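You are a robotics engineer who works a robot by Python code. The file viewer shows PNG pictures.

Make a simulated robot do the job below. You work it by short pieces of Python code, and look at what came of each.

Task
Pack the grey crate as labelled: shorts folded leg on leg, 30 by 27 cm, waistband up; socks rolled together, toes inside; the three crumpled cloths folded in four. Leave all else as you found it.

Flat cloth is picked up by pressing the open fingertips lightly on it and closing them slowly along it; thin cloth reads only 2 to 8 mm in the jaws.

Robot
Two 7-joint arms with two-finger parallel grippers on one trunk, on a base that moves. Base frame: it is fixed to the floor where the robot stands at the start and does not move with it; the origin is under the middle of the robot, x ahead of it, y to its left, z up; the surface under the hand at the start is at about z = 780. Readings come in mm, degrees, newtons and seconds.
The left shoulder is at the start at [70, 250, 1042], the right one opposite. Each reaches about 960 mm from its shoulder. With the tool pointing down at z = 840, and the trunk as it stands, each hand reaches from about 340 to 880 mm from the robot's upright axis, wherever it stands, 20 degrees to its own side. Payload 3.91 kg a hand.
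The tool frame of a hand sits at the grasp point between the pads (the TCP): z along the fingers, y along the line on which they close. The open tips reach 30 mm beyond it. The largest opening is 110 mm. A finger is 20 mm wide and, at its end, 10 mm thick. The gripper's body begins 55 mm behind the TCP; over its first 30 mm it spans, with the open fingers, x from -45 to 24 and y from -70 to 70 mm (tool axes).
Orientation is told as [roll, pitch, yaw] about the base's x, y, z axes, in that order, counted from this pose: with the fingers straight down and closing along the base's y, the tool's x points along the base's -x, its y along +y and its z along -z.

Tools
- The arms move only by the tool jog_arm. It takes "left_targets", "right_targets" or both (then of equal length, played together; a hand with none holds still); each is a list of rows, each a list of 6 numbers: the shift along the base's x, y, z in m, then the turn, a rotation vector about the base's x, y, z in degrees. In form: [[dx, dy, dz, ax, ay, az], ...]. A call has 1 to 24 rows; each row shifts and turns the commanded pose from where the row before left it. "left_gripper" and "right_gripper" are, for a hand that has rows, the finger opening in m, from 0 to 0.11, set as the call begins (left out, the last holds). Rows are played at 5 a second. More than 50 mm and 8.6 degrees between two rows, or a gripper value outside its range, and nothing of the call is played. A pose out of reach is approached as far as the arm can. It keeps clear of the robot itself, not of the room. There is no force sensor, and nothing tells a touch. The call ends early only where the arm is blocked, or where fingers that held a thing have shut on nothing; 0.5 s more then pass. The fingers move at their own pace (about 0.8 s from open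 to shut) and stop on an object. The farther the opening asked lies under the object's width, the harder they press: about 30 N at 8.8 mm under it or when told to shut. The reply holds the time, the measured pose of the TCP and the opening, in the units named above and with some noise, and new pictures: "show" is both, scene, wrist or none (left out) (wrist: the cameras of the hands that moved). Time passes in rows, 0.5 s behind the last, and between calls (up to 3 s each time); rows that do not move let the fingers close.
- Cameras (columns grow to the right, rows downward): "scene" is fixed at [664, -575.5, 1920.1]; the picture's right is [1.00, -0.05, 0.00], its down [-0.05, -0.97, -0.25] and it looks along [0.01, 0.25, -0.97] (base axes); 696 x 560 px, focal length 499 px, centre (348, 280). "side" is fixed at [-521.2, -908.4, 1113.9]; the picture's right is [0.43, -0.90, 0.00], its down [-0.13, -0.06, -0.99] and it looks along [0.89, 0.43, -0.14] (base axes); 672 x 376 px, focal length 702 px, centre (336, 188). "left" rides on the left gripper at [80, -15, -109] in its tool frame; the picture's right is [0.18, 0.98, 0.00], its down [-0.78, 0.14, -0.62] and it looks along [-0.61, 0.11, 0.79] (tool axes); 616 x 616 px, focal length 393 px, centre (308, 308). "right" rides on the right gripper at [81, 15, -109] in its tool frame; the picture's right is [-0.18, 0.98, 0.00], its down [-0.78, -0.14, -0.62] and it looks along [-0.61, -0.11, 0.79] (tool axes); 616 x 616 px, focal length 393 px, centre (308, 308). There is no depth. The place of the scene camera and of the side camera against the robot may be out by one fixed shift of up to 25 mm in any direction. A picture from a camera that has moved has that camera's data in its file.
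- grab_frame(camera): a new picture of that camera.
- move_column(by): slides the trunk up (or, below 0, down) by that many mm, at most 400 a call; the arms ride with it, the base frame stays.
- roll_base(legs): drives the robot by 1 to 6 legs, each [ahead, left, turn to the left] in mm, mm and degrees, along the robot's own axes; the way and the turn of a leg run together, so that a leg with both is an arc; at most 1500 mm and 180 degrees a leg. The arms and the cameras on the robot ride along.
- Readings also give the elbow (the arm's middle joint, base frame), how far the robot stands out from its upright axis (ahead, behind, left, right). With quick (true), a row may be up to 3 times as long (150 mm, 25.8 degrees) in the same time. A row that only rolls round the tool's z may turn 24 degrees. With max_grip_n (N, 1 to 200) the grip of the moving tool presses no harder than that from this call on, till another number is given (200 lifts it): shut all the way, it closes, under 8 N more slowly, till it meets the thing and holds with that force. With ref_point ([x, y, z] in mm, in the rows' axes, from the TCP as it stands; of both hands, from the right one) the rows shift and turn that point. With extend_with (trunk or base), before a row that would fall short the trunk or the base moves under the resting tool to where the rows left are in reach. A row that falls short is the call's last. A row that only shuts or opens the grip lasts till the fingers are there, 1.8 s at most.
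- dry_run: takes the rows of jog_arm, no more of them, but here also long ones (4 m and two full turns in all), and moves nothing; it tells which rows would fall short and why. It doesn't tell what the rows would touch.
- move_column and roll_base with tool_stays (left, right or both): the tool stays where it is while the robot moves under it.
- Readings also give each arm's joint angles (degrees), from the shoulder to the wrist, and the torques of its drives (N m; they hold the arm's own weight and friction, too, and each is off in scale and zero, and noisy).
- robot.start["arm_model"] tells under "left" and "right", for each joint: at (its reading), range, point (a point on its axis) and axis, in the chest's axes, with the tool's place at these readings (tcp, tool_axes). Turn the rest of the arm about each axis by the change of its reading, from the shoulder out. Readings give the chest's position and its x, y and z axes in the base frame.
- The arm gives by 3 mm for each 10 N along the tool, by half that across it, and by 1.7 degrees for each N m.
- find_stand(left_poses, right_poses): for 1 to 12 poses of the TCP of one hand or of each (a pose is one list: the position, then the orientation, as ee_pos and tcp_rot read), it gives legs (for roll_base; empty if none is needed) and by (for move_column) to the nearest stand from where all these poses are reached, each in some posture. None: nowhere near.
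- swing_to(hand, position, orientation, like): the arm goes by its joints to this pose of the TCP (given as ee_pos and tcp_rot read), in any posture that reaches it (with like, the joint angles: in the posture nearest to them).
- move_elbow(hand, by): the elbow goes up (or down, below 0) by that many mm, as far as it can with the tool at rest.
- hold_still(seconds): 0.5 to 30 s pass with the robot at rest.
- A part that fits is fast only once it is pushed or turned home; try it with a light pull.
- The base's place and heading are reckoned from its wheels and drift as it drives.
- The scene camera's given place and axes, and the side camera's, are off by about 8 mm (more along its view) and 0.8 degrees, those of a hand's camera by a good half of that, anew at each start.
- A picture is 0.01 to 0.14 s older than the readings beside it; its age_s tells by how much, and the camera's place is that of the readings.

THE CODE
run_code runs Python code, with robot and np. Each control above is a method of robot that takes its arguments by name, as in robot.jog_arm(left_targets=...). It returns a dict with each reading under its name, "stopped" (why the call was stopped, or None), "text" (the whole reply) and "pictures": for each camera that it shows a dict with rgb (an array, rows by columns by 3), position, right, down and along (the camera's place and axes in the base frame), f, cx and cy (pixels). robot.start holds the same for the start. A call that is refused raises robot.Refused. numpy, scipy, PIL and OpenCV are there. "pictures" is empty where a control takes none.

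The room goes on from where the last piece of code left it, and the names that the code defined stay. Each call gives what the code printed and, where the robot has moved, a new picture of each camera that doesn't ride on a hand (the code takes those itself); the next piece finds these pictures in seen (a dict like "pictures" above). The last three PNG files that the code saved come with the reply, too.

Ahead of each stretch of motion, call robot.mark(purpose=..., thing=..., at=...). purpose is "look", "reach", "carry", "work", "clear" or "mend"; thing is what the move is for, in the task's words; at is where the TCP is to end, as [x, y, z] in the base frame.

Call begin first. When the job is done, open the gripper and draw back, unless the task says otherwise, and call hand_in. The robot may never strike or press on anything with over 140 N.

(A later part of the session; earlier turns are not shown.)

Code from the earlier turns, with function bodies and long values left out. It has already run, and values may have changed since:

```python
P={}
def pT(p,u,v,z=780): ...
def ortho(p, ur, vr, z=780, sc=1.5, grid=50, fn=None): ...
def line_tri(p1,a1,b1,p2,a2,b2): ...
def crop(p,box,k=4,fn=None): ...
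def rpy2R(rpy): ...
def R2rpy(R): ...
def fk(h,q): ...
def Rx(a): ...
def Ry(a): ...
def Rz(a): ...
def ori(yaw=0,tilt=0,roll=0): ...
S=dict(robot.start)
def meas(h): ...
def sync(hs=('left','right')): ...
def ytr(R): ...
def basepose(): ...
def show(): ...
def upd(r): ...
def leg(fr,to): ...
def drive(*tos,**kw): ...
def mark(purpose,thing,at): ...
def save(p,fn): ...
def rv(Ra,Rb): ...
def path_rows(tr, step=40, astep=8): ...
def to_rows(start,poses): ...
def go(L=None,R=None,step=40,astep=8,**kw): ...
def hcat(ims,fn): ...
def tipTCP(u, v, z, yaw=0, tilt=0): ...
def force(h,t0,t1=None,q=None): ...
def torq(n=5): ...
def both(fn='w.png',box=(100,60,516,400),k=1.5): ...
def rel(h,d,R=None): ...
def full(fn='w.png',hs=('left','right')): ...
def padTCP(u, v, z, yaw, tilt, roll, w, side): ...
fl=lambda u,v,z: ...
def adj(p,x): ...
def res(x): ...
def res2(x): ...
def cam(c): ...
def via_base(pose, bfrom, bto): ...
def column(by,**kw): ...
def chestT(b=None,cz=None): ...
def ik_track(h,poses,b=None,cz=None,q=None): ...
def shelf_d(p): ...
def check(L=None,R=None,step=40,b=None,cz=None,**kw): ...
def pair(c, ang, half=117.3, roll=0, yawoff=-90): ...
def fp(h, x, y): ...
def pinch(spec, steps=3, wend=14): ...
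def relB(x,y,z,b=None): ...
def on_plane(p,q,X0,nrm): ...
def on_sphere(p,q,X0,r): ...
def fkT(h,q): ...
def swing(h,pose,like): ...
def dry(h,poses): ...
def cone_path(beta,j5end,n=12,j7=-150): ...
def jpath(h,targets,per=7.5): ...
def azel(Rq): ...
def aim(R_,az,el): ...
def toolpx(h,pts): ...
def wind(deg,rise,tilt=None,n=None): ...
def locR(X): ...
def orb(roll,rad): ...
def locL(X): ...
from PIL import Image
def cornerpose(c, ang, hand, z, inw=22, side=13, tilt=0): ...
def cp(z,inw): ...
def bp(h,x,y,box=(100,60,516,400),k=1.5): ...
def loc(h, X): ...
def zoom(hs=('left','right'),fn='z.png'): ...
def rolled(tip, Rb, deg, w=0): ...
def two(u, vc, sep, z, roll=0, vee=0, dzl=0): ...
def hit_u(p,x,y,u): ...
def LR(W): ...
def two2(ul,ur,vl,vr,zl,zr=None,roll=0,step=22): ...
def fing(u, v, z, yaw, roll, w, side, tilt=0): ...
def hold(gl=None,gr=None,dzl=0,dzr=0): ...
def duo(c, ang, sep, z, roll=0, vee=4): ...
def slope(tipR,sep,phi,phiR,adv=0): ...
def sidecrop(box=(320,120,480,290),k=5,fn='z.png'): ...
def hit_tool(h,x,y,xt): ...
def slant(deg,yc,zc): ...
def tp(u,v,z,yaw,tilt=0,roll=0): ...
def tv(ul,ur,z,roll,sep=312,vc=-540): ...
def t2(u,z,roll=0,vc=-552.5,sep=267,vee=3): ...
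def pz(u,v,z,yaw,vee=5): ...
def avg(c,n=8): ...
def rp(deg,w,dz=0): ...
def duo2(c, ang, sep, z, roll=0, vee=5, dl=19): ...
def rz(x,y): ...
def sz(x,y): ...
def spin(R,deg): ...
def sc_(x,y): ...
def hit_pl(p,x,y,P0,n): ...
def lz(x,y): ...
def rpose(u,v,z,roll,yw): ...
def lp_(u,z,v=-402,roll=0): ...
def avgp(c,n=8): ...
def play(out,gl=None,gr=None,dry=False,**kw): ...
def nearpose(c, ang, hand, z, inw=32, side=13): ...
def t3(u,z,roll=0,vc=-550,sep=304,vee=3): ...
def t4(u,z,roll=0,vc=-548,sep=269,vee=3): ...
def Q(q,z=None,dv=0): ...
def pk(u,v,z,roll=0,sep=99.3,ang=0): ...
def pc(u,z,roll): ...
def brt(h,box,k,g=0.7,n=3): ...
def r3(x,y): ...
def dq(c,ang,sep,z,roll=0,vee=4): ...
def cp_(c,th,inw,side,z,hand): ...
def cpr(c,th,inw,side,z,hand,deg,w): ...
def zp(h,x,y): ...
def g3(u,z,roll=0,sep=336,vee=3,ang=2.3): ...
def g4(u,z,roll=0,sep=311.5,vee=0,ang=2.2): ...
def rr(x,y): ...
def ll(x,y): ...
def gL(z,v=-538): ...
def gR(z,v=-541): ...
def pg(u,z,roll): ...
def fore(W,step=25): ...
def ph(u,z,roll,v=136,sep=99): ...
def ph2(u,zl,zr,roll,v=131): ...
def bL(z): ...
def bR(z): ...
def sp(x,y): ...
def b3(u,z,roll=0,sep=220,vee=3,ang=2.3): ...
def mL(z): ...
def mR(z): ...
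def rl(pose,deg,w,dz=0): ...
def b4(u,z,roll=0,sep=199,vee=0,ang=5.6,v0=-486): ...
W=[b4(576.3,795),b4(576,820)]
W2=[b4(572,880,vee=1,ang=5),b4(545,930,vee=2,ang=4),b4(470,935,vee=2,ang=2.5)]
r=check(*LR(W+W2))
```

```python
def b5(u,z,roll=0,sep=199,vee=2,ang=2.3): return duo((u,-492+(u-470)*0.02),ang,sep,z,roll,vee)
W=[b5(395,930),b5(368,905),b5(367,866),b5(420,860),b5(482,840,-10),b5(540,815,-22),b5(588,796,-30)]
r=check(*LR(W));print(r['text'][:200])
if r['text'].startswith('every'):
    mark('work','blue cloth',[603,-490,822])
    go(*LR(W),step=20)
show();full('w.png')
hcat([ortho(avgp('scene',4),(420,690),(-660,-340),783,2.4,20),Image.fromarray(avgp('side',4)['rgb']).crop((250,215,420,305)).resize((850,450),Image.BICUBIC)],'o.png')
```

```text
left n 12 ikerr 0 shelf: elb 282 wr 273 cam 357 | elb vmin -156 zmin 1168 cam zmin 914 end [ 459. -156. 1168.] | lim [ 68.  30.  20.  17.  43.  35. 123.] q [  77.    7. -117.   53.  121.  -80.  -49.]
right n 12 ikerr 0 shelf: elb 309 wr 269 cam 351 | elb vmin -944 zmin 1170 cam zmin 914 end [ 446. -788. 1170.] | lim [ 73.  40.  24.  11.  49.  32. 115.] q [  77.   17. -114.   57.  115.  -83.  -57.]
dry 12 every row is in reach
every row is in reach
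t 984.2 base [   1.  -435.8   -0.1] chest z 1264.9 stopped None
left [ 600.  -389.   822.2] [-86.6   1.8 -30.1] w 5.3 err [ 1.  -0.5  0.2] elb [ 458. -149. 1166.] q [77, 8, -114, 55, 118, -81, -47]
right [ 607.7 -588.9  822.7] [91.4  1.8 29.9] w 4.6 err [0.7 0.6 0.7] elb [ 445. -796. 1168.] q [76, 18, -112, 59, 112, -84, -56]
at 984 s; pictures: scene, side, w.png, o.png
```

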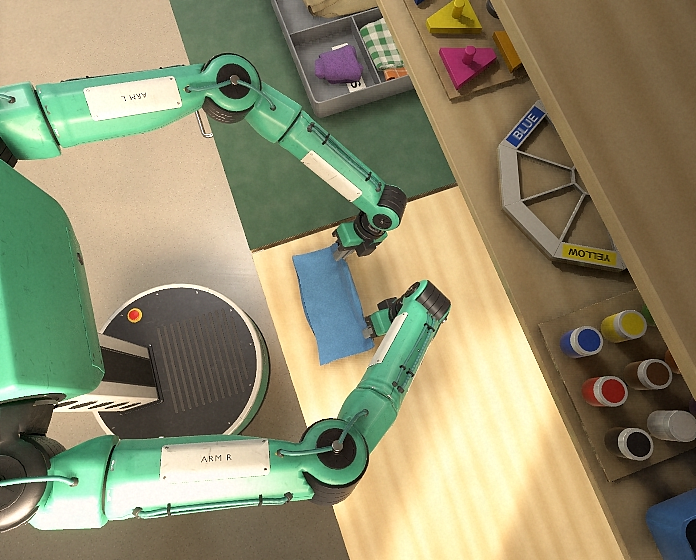

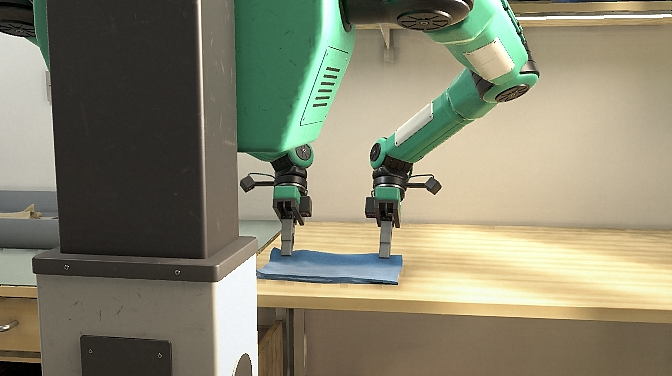

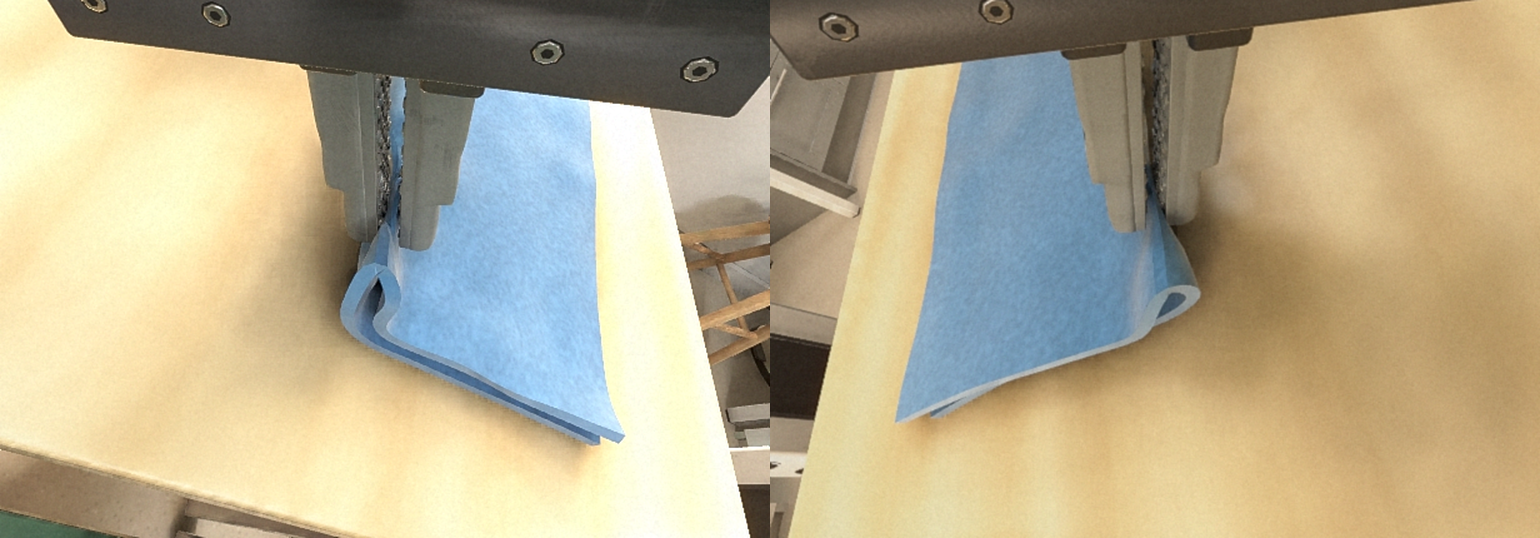

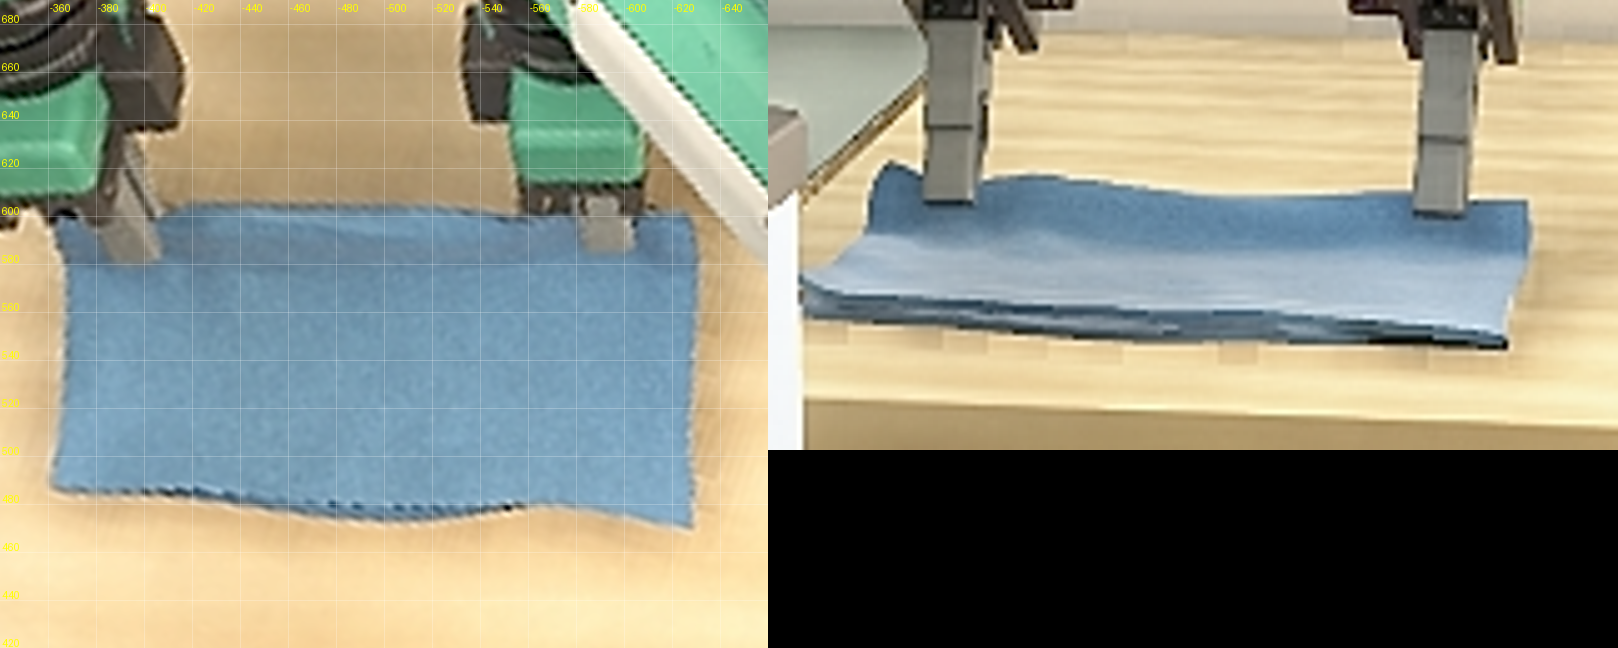

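```python
W=[b5(594,797,-30)]
W2=[b5(612,803,-28),b5(630,826,-20),b5(628,858,-10)]
r=check(*LR(W+W2));print(r['text'][:200])
if r['text'].startswith('every'):
    mark('clear','blue cloth',[633,-490,888])
    go(*LR(W),gl=24,gr=24)
    go(*LR(W2),step=12)
show();full('w.png')
hcat([ortho(avgp('scene',6),(420,690),(-660,-340),784,2.4,20),Image.fromarray(avgp('side',4)['rgb']).crop((250,215,420,305)).resize((850,450),Image.BICUBIC)],'o.png')
```

```text
left n 5 ikerr 0 shelf: elb 278 wr 204 cam 287 | elb vmin -165 zmin 1161 cam zmin 915 end [ 465. -113. 1239.] | lim [ 83.  29.  30.  46.  45.  33. 122.] q [  87.   13. -117.   71.  108.  -67.  -35.]
right n 5 ikerr 0 shelf: elb 302 wr 201 cam 282 | elb vmin -839 zmin 1164 cam zmin 915 end [ 439. -839. 1230.] | lim [ 85.  39.  34.  51.  51.  30. 113.] q [  85.   25. -113.   75.  102.  -71.  -46.]
dry 5 every row is in reach
every row is in reach
t 987.8 base [   1.  -435.8   -0.1] chest z 1263.1 stopped None
left [ 629.3 -388.5  887.4] [-87.4   2.1  -9.9] w 24.3 err [ 0.1 -0.3 -0.1] elb [ 465. -111. 1247.] q [89, 14, -118, 73, 108, -66, -34]
right [ 638.1 -588.2  887.8] [92.1  2.2 10.1] w 23.7 err [0.9 0.9 0.3] elb [ 440. -841. 1234.] q [87, 25, -114, 76, 103, -70, -45]
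at 988 s; pictures: scene, side, w.png, o.png
```

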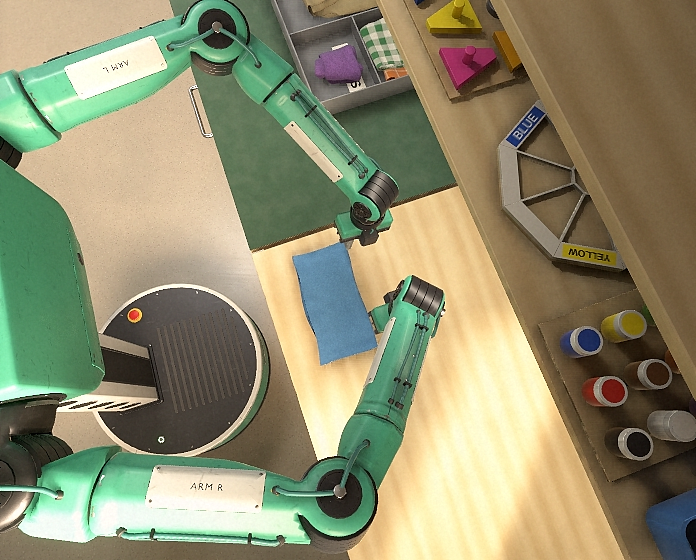

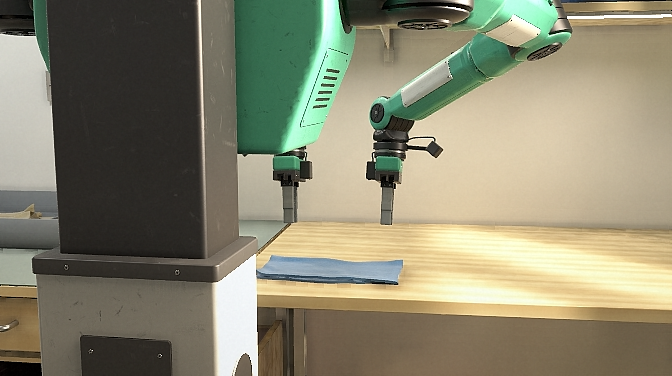

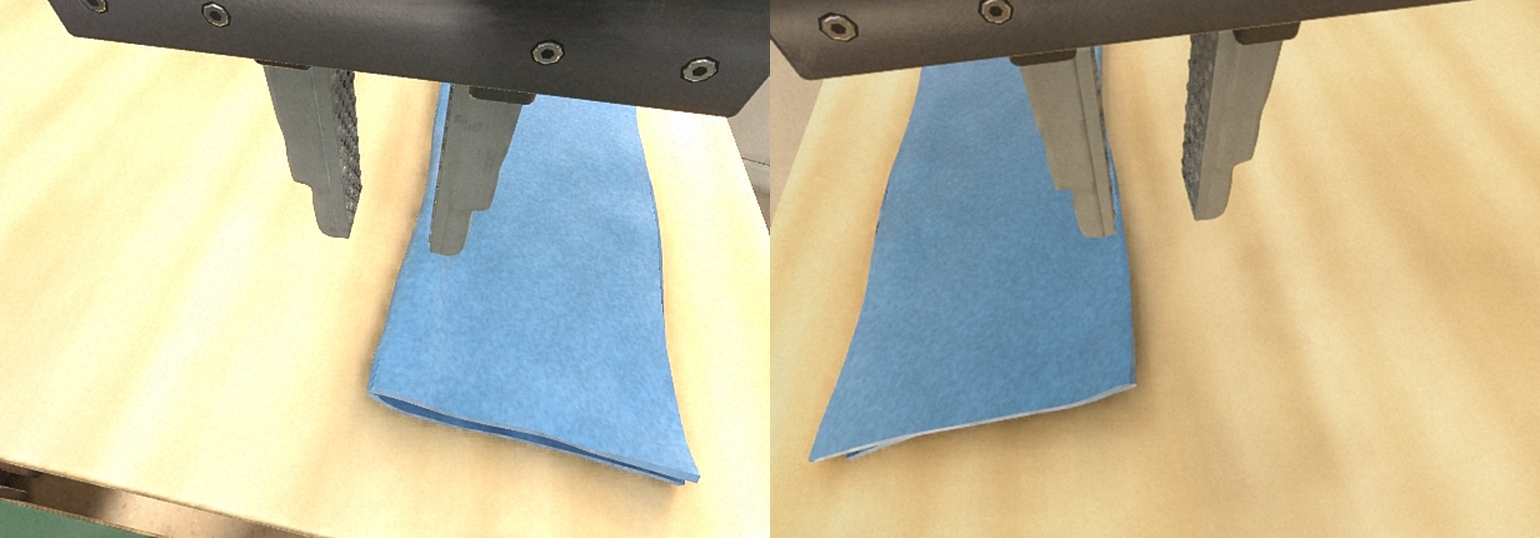

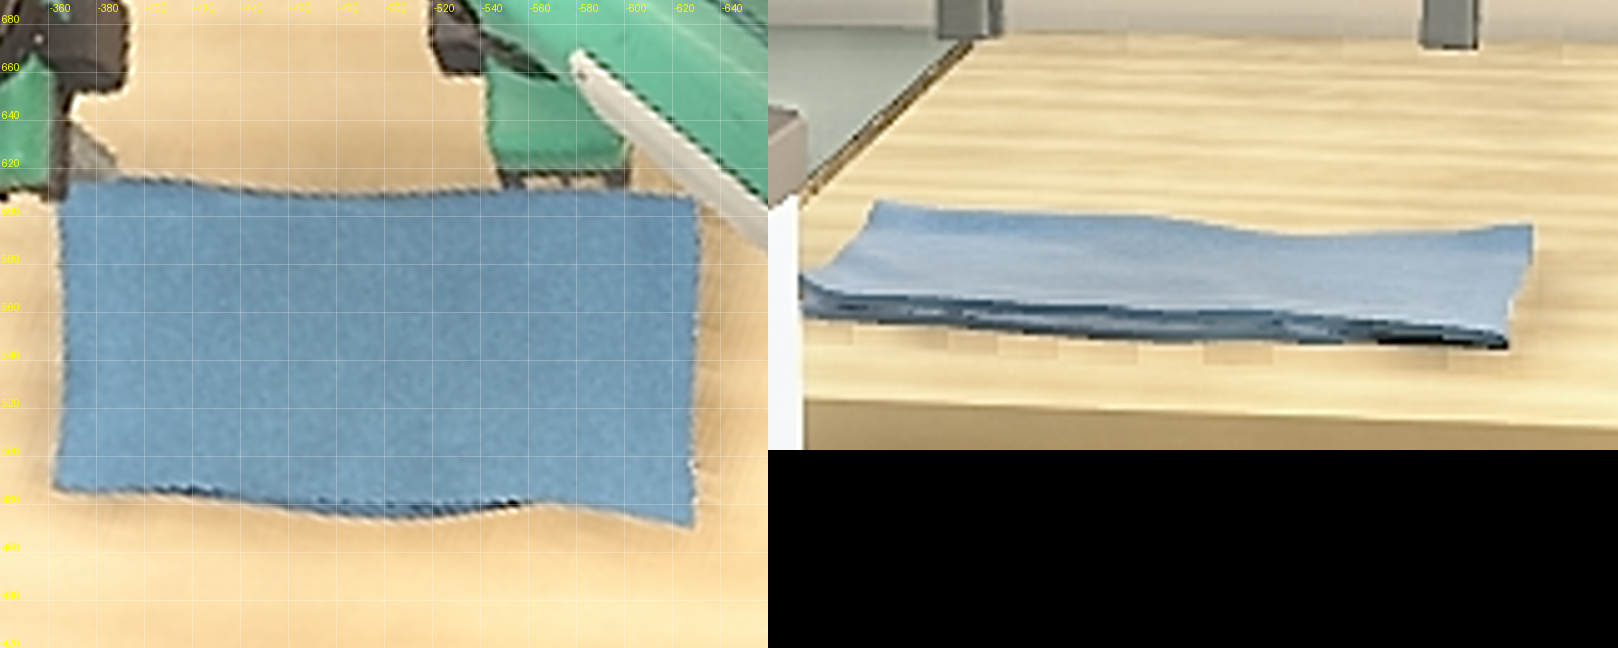

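```python
cs=[pT(P['left'],*fp('left',370,392),792),pT(P['left'],*fp('left',690,481),786),pT(P['right'],*fp('right',1136,385),795),pT(P['right'],*fp('right',811,459),784)]
print(np.round(cs));print('far mid',((cs[0]+cs[2])/2).round(),'near mid',((cs[1]+cs[3])/2).round())
sepB=88;veeB=9
W=[duo((595,-488),-25,190,862,-3,4),duo((560,-488),-58,135,850,0,6),duo((542,-488),-84,98,835,0,8),duo((539,-488),-90,sepB,815,0,veeB)]
r=check(*LR(W+[duo((539,-488),-90,sepB,782,0,veeB)]));print(r['text'][:300])
```

```text
[[ 613. -353.  792.]
 [ 482. -356.  786.]
 [ 609. -627.  795.]
 [ 466. -627.  784.]]
far mid [ 611. -490.  794.] near mid [ 474. -492.  785.]
left n 15 ikerr 0 shelf: elb 275 wr 202 cam 274 | elb vmin -201 zmin 1174 cam zmin 907 end [ 461. -201. 1174.] | lim [82. 24. 29. 61. 57. 47. 53.] q [  78.    1. -116.   63.  100.  -66. -119.]
right n 15 ikerr 0 shelf: elb 302 wr 210 cam 293 | elb vmin -886 zmin 1181 cam zmin 907 end [ 442. -810. 1181.] | lim [80. 44. 27. 35. 64. 49. 77.] q [  79.   21. -119.  103.   60.  -62.   95.]
dry 15 every row is in reach
every row is in reach
at 988 s; pictures: scene, side
```

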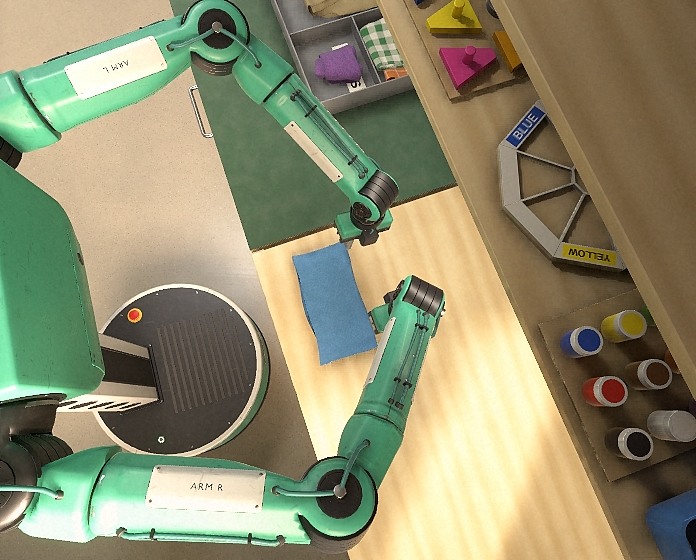

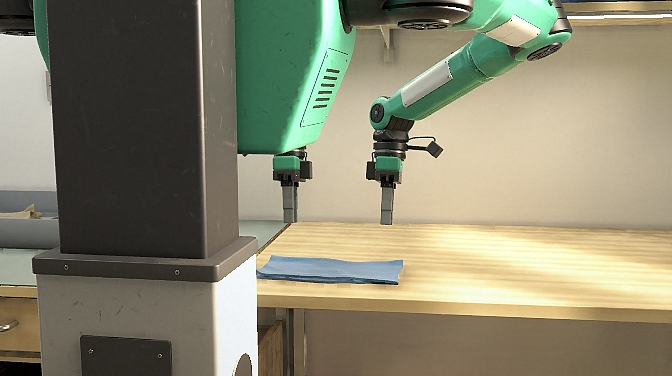

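```python
W=[duo((595,-489),-25,190,862,-3,4),duo((560,-490),-58,135,850,0,6),duo((543,-491),-84,98,835,0,8),duo((540,-491),-90.5,sepB,815,0,veeB)]
r=check(*LR(W));print(r['text'][:100])
if r['text'].startswith('every'):
    mark('reach','blue cloth',[588,-491,814])
    go(*LR(W),step=35,gl=66,gr=66)
show();full('w.png')
pl=avgp('left',3);pr=avgp('right',3)
hcat([ortho(pl,(455,635),(-650,-335),786,2.8,20),ortho(pr,(455,635),(-650,-335),786,2.8,20)],'o.png')
```

```text
left n 14 ikerr 0 shelf: elb 275 wr 202 cam 274 | elb vmin -196 zmin 1194 cam zmin 940 end [ 466. -196. 1194.] | lim [82. 24. 29. 64. 57. 47. 54.] q [  81.    1. -115.   66.  101.  -68. -118.]
right n 14 ikerr 0 shelf: elb 303 wr 210 cam 293 | elb vmin -887 zmin 1202 cam zmin 940 end [ 443. -819. 1202.] | lim [80. 45. 27. 35. 64. 49. 77.] q [  82.   22. -117.  106.   63.  -64.   95.]
dry 14 every row is in reach
every row is in reach
t 991.8 base [   1.  -435.8   -0.1] chest z 1262.5 stopped None
left [ 589.2 -491.7  844.9] [179.3   8.9   0.1] w 66.1 err [ 0.5 -0.3  0.3] elb [ 467. -192. 1198.] q [82, 2, -115, 68, 100, -68, -117]
right [ 493.5 -490.1  844.7] [-0.6  8.8 -0. ] w 65.6 err [2.1 0.4 0.1] elb [ 445. -819. 1203.] q [82, 22, -117, 107, 63, -64, 96]
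at 992 s; pictures: scene, side, w.png, o.png
```

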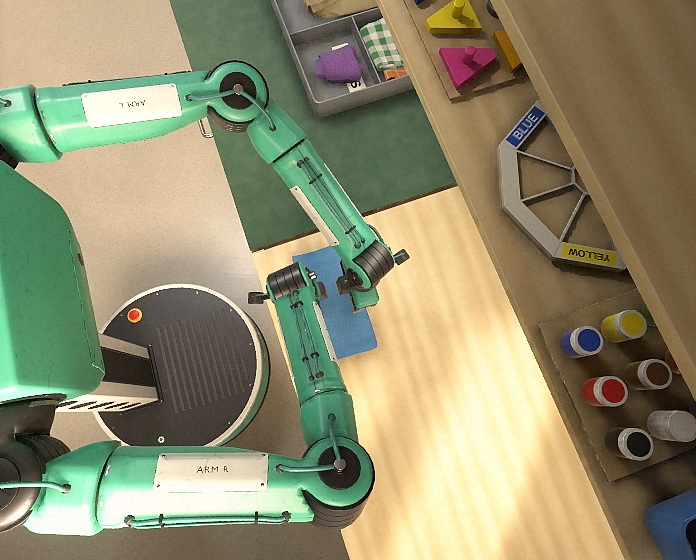

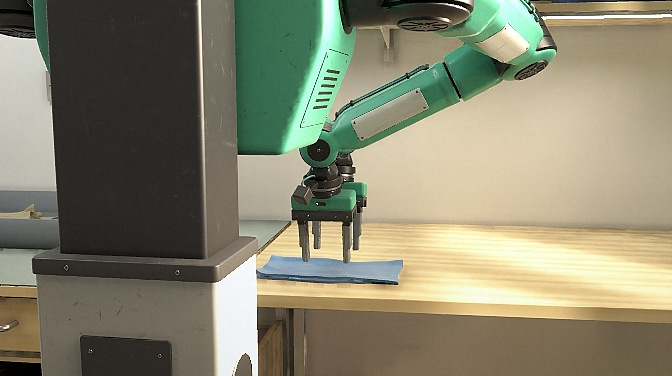

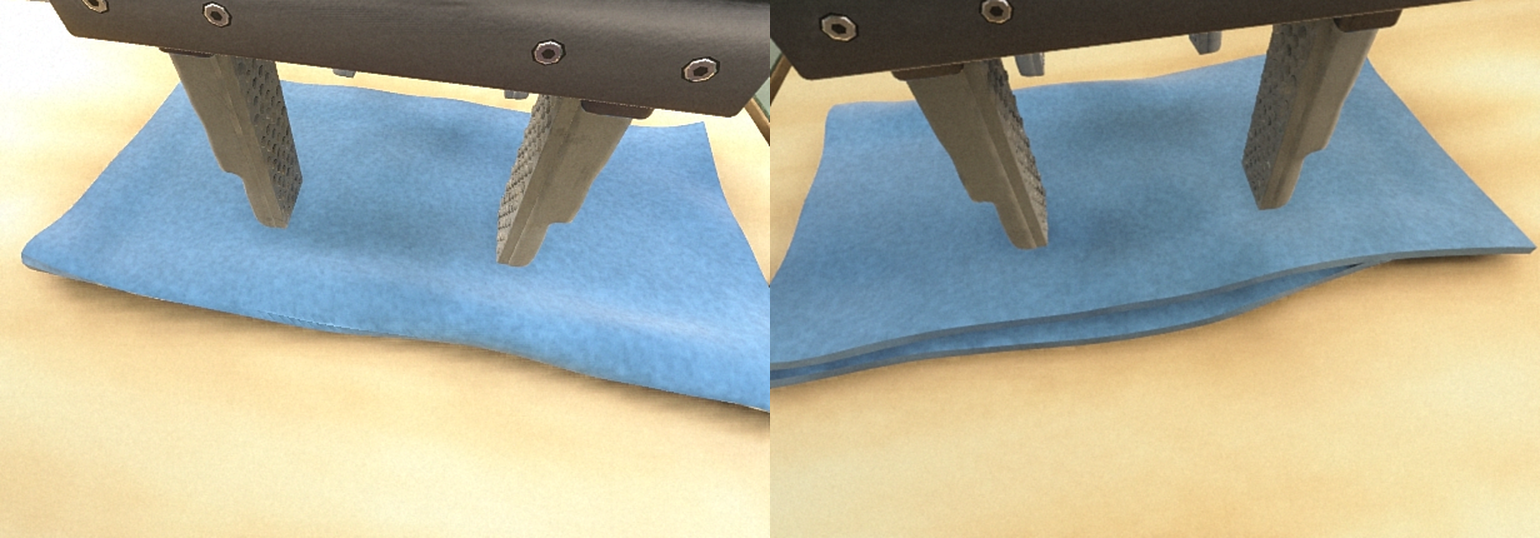

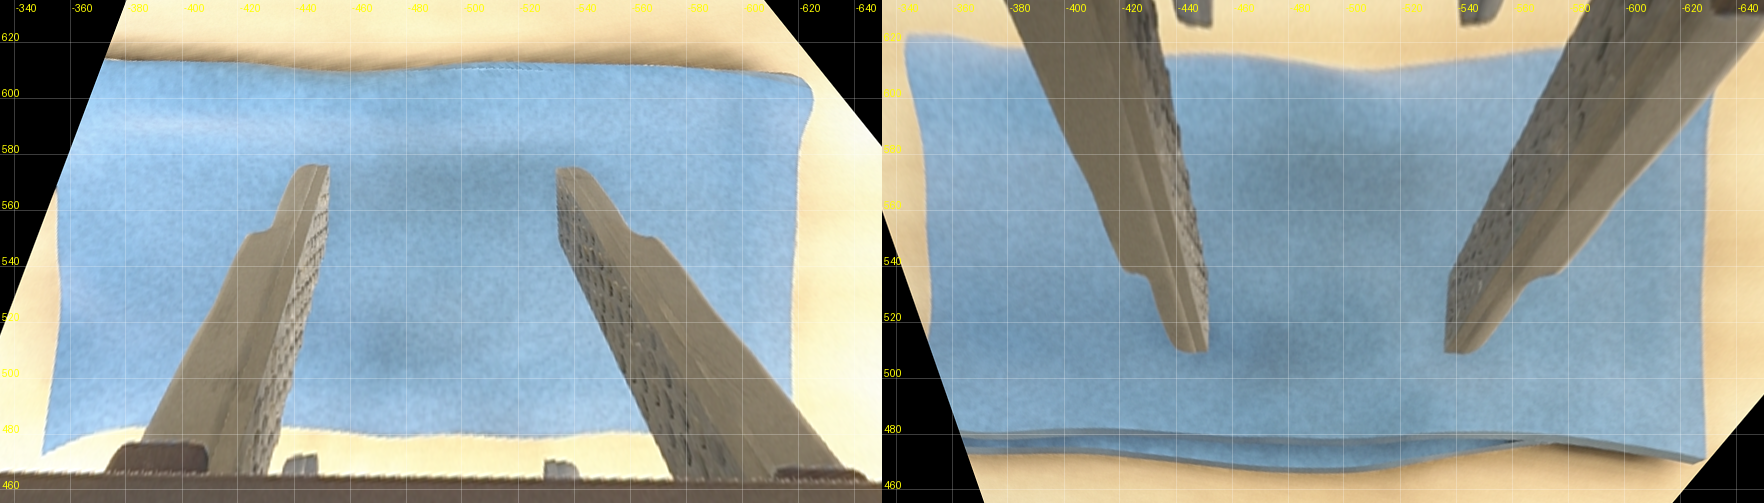

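```python
def qL(z): return pz(586.5,-489,z,-180,veeB)
def qR(z): return pz(499,-490.5,z,0,veeB)
go([qL(798),qL(783)],[qR(798),qR(783.8)],step=14)
show();zoom(fn='z0.png')
hold(52,52);both('z1.png',box=(150,130,480,340),k=2.2)
```

```text
t 993.1 base [   1.  -435.8   -0.1] chest z 1262.9 stopped None
left [ 591.3 -490.   814.8] [179.9   8.9  -0.1] w 65.9 err [ 0.1 -1.   2.2] elb [ 463. -199. 1175.] q [78, 1, -115, 64, 99, -66, -118]
right [ 496.  -490.3  815.8] [-0.1  8.9  0.1] w 65.4 err [1.7 0.2 2.4] elb [ 443. -814. 1184.] q [79, 21, -118, 103, 61, -62, 95]
at 994 s; pictures: scene, side, z0.png, z1.png
```

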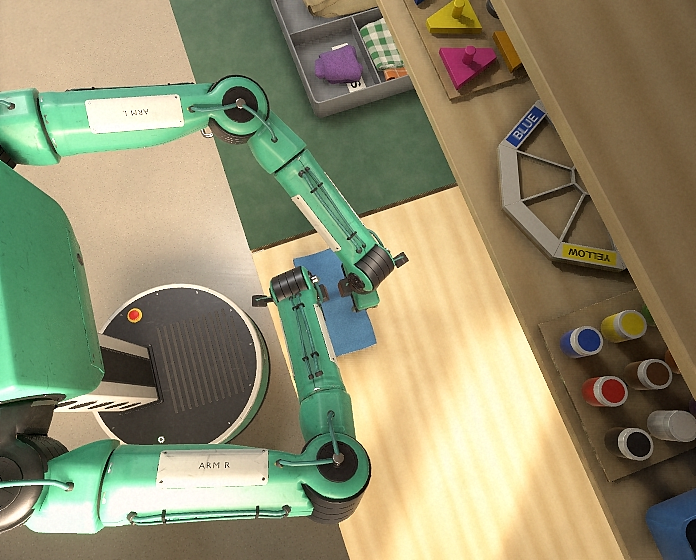

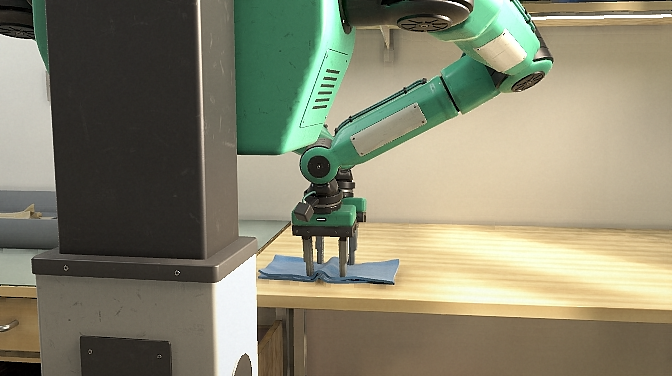

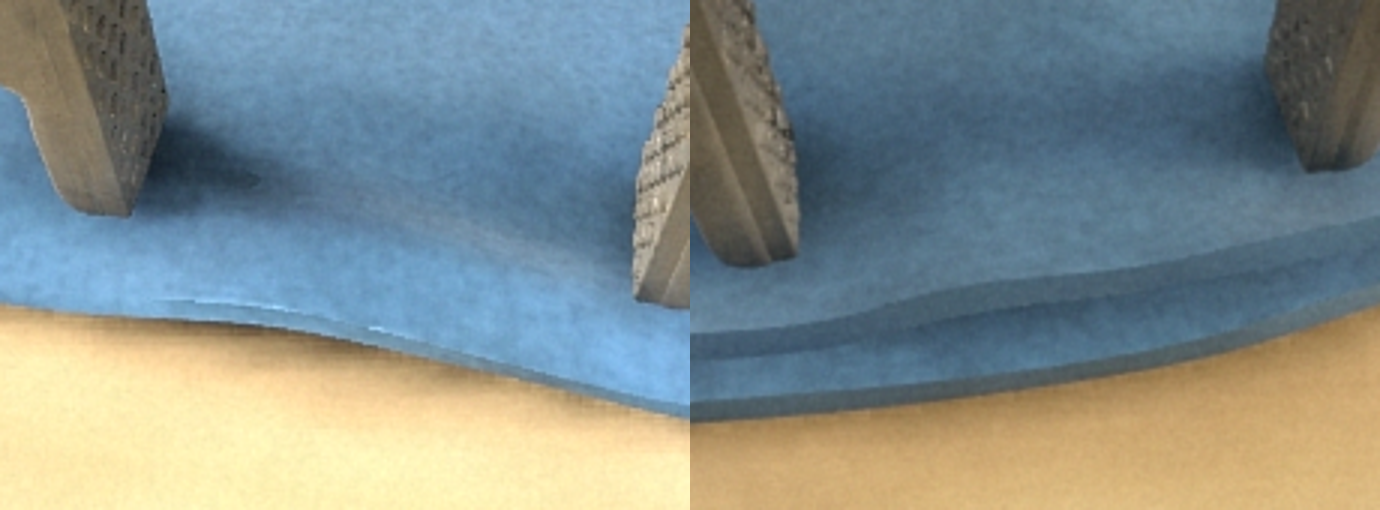

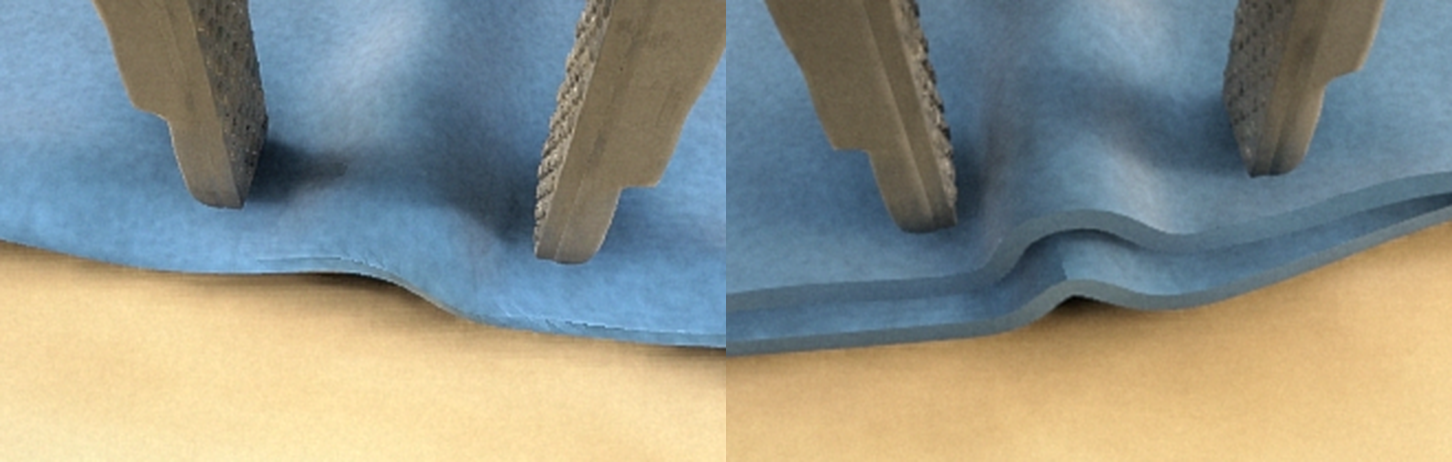

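```python
hold(38,38);both('z0.png',box=(150,130,480,340),k=2.2)
hold(26,26);both('z1.png',box=(150,130,480,340),k=2.2);show()
```

```text
t 996.6 base [   1.  -435.8   -0.1] chest z 1262.7 stopped None
left [ 592.1 -489.8  814.6] [-179.9    8.8   -0.1] w 26.2 err [ 0.9 -0.8  2. ] elb [ 463. -199. 1175.] q [78, 1, -115, 64, 99, -66, -118]
right [ 496.3 -489.6  815.8] [-0.1  9.1 -0. ] w 25.6 err [2.  0.9 2.4] elb [ 443. -814. 1182.] q [79, 21, -118, 104, 60, -63, 95]
at 997 s; pictures: scene, side, z0.png, z1.png
```

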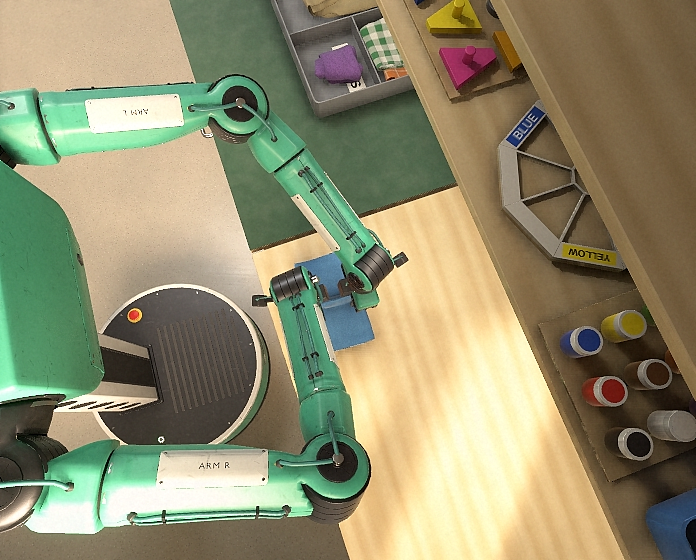

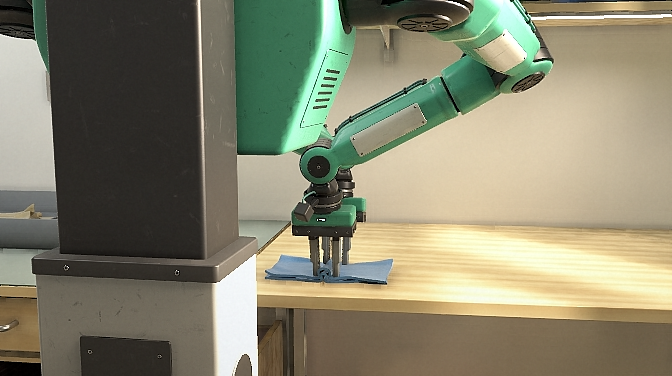

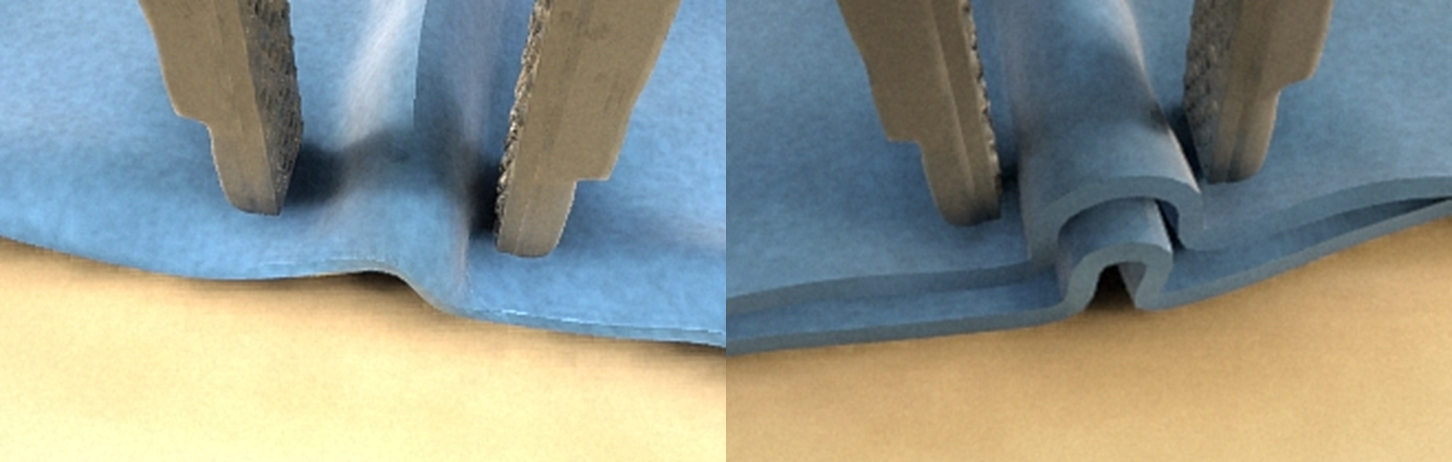

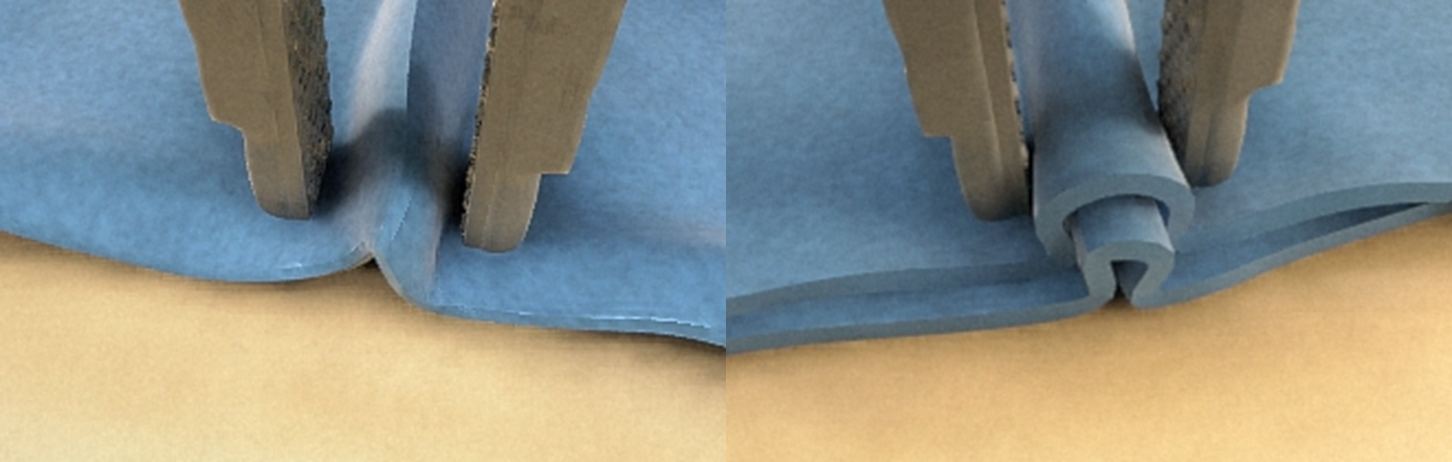

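```python
hold(0,0);both('z1.png',box=(150,130,480,340),k=2.2);show()
pl=avgp('left',3);pr=avgp('right',3)
hcat([ortho(pl,(455,635),(-650,-335),786,2.8,20),ortho(pr,(455,635),(-650,-335),786,2.8,20)],'o.png')
```

```text
t 998.4 base [   1.  -435.8   -0.1] chest z 1263.5 stopped None
left [ 591.9 -489.8  814.8] [-179.8    9.2   -0.1] w 8.6 err [ 0.7 -0.8  2.2] elb [ 463. -200. 1174.] q [78, 1, -115, 64, 99, -67, -118]
right [ 496.4 -490.   816. ] [-0.   9.2  0.2] w 13.4 err [2.1 0.5 2.6] elb [ 444. -813. 1186.] q [80, 21, -118, 103, 60, -62, 95]
at 998 s; pictures: scene, side, z1.png, o.png
```

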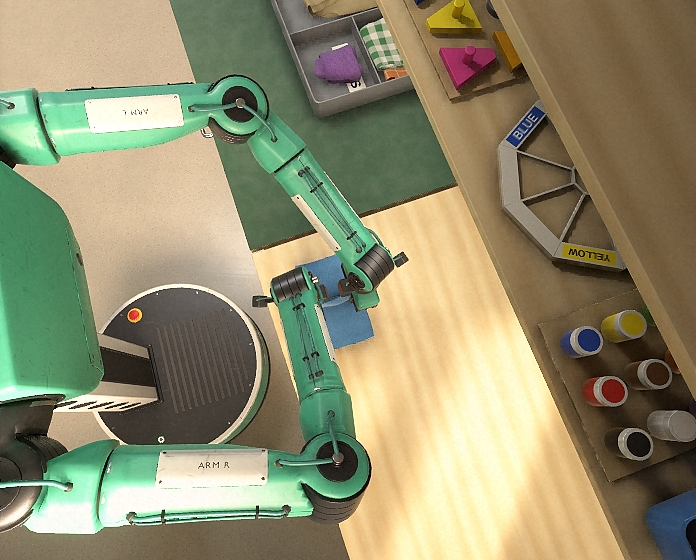

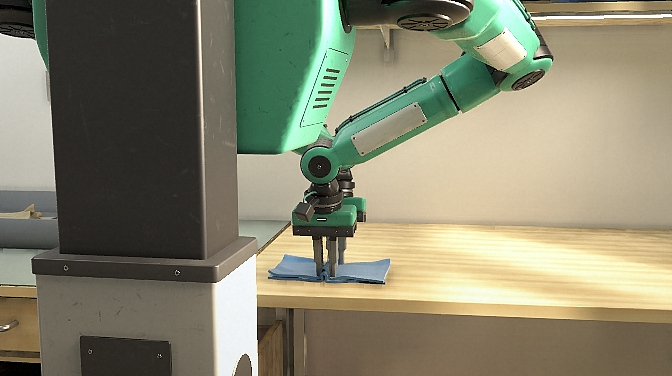

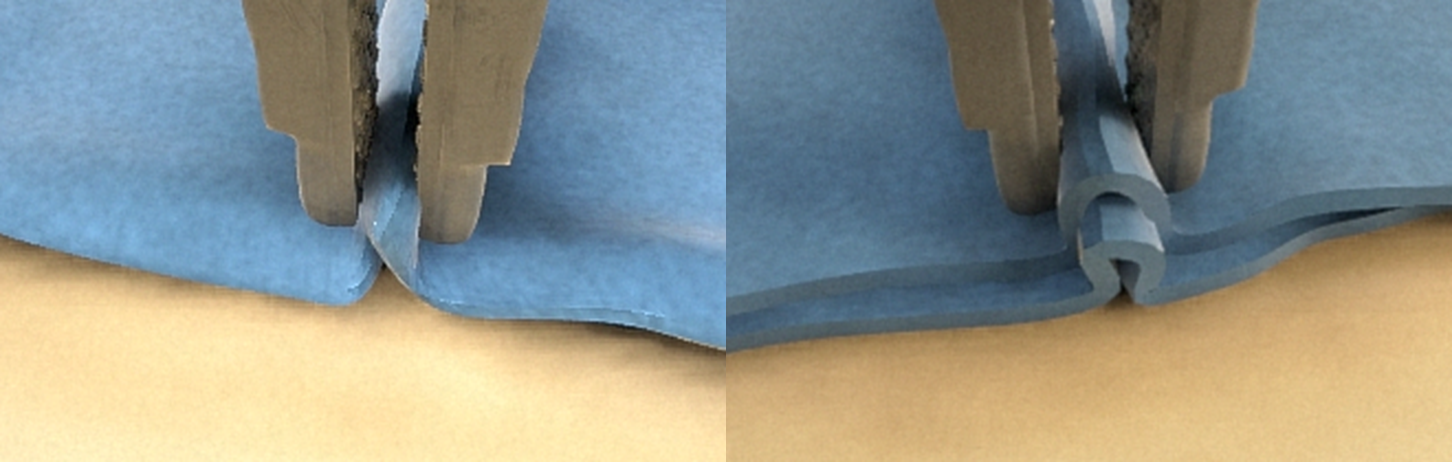

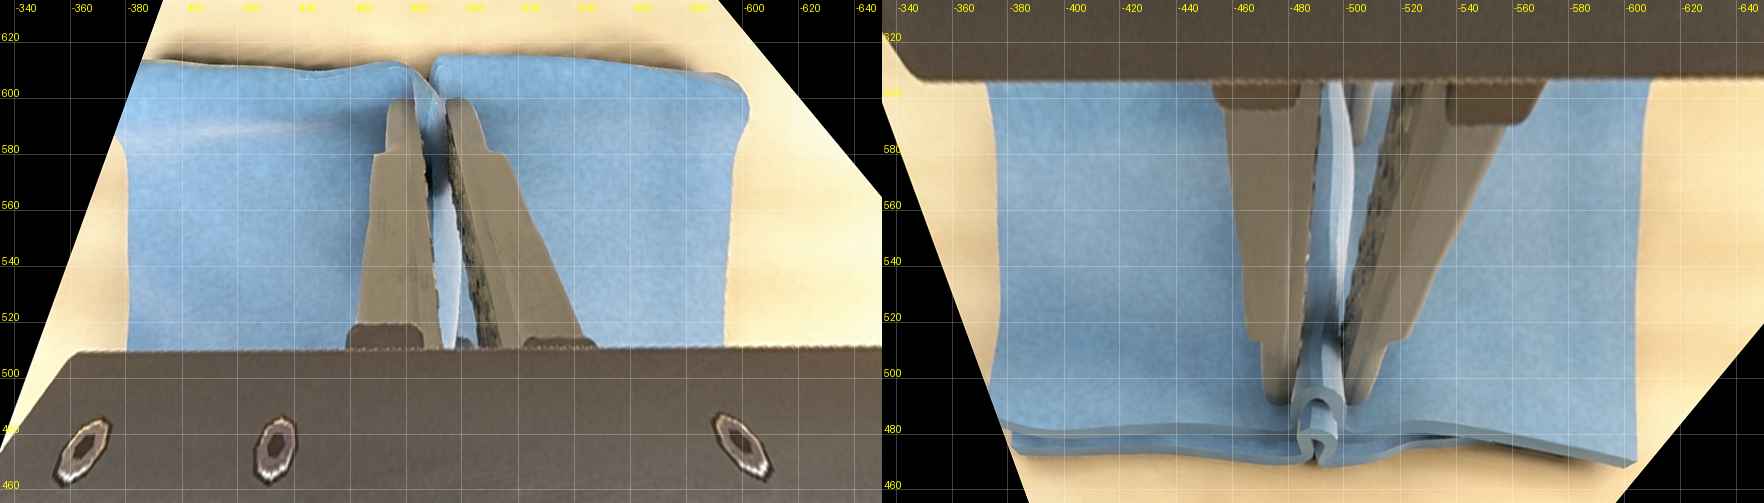

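```python
sepB=87.6
W=[duo((542.8,-489.8),-89.5,sepB,800,0,veeB),duo((542,-489),-89.5,sepB,860,0,veeB),duo((538,-486),-87,sepB,925,0,veeB),duo((520,-465),-45,sepB,975,0,veeB),duo((500,-436),0,sepB,990,0,veeB)]
r=check(*LR(W));print(r['text'][:200])
if r['text'].startswith('every'):
    mark('work','blue cloth',[500,-436,1020])
    go(*LR(W[:3]),step=22)
    a=brt('left',(200,40,420,300),3,g=1.0,n=2);b=brt('right',(190,40,410,300),3,g=1.0,n=2);c=Image.fromarray(cam('side')['rgb']).crop((270,160,380,290)).resize((660,780),Image.BICUBIC);hcat([a,b,c],'z1.png')
show()
```

```text
left n 17 ikerr 0 shelf: elb 271 wr 172 cam 201 | elb vmin -197 zmin 1182 cam zmin 925 end [ 427.  -24. 1351.] | lim [65. 24. 30. 32. 59. 41. 54.] q [ 105.   26. -117.  112.   98.  -58.  -10.]
right n 17 ikerr 0 shelf: elb 299 wr 248 cam 283 | elb vmin -869 zmin 1195 cam zmin 925 end [ 427. -863. 1311.] | lim [71. 44. 29. 26. 71. 45. 78.] q [  98.   29. -109.  112.   93.  -65.   -9.]
dry 17 every row is in reach
every row is in reach
t 1000.2 base [   1.  -435.8   -0.1] chest z 1263.0 stopped None
left [ 587.3 -483.9  955.6] [-177.2    9.1   -0.1] w 8.5 err [ 0.9 -0.4  1. ] elb [ 472. -160. 1264.] q [91, 7, -110, 77, 104, -74, -110]
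right [ 491.6 -488.1  955. ] [ 3.   9.2 -0.3] w 12.3 err [2.1 0.4 0.4] elb [ 443. -837. 1271.] q [92, 24, -112, 115, 73, -71, 91]
at 1001 s; pictures: scene, side, z1.png
```

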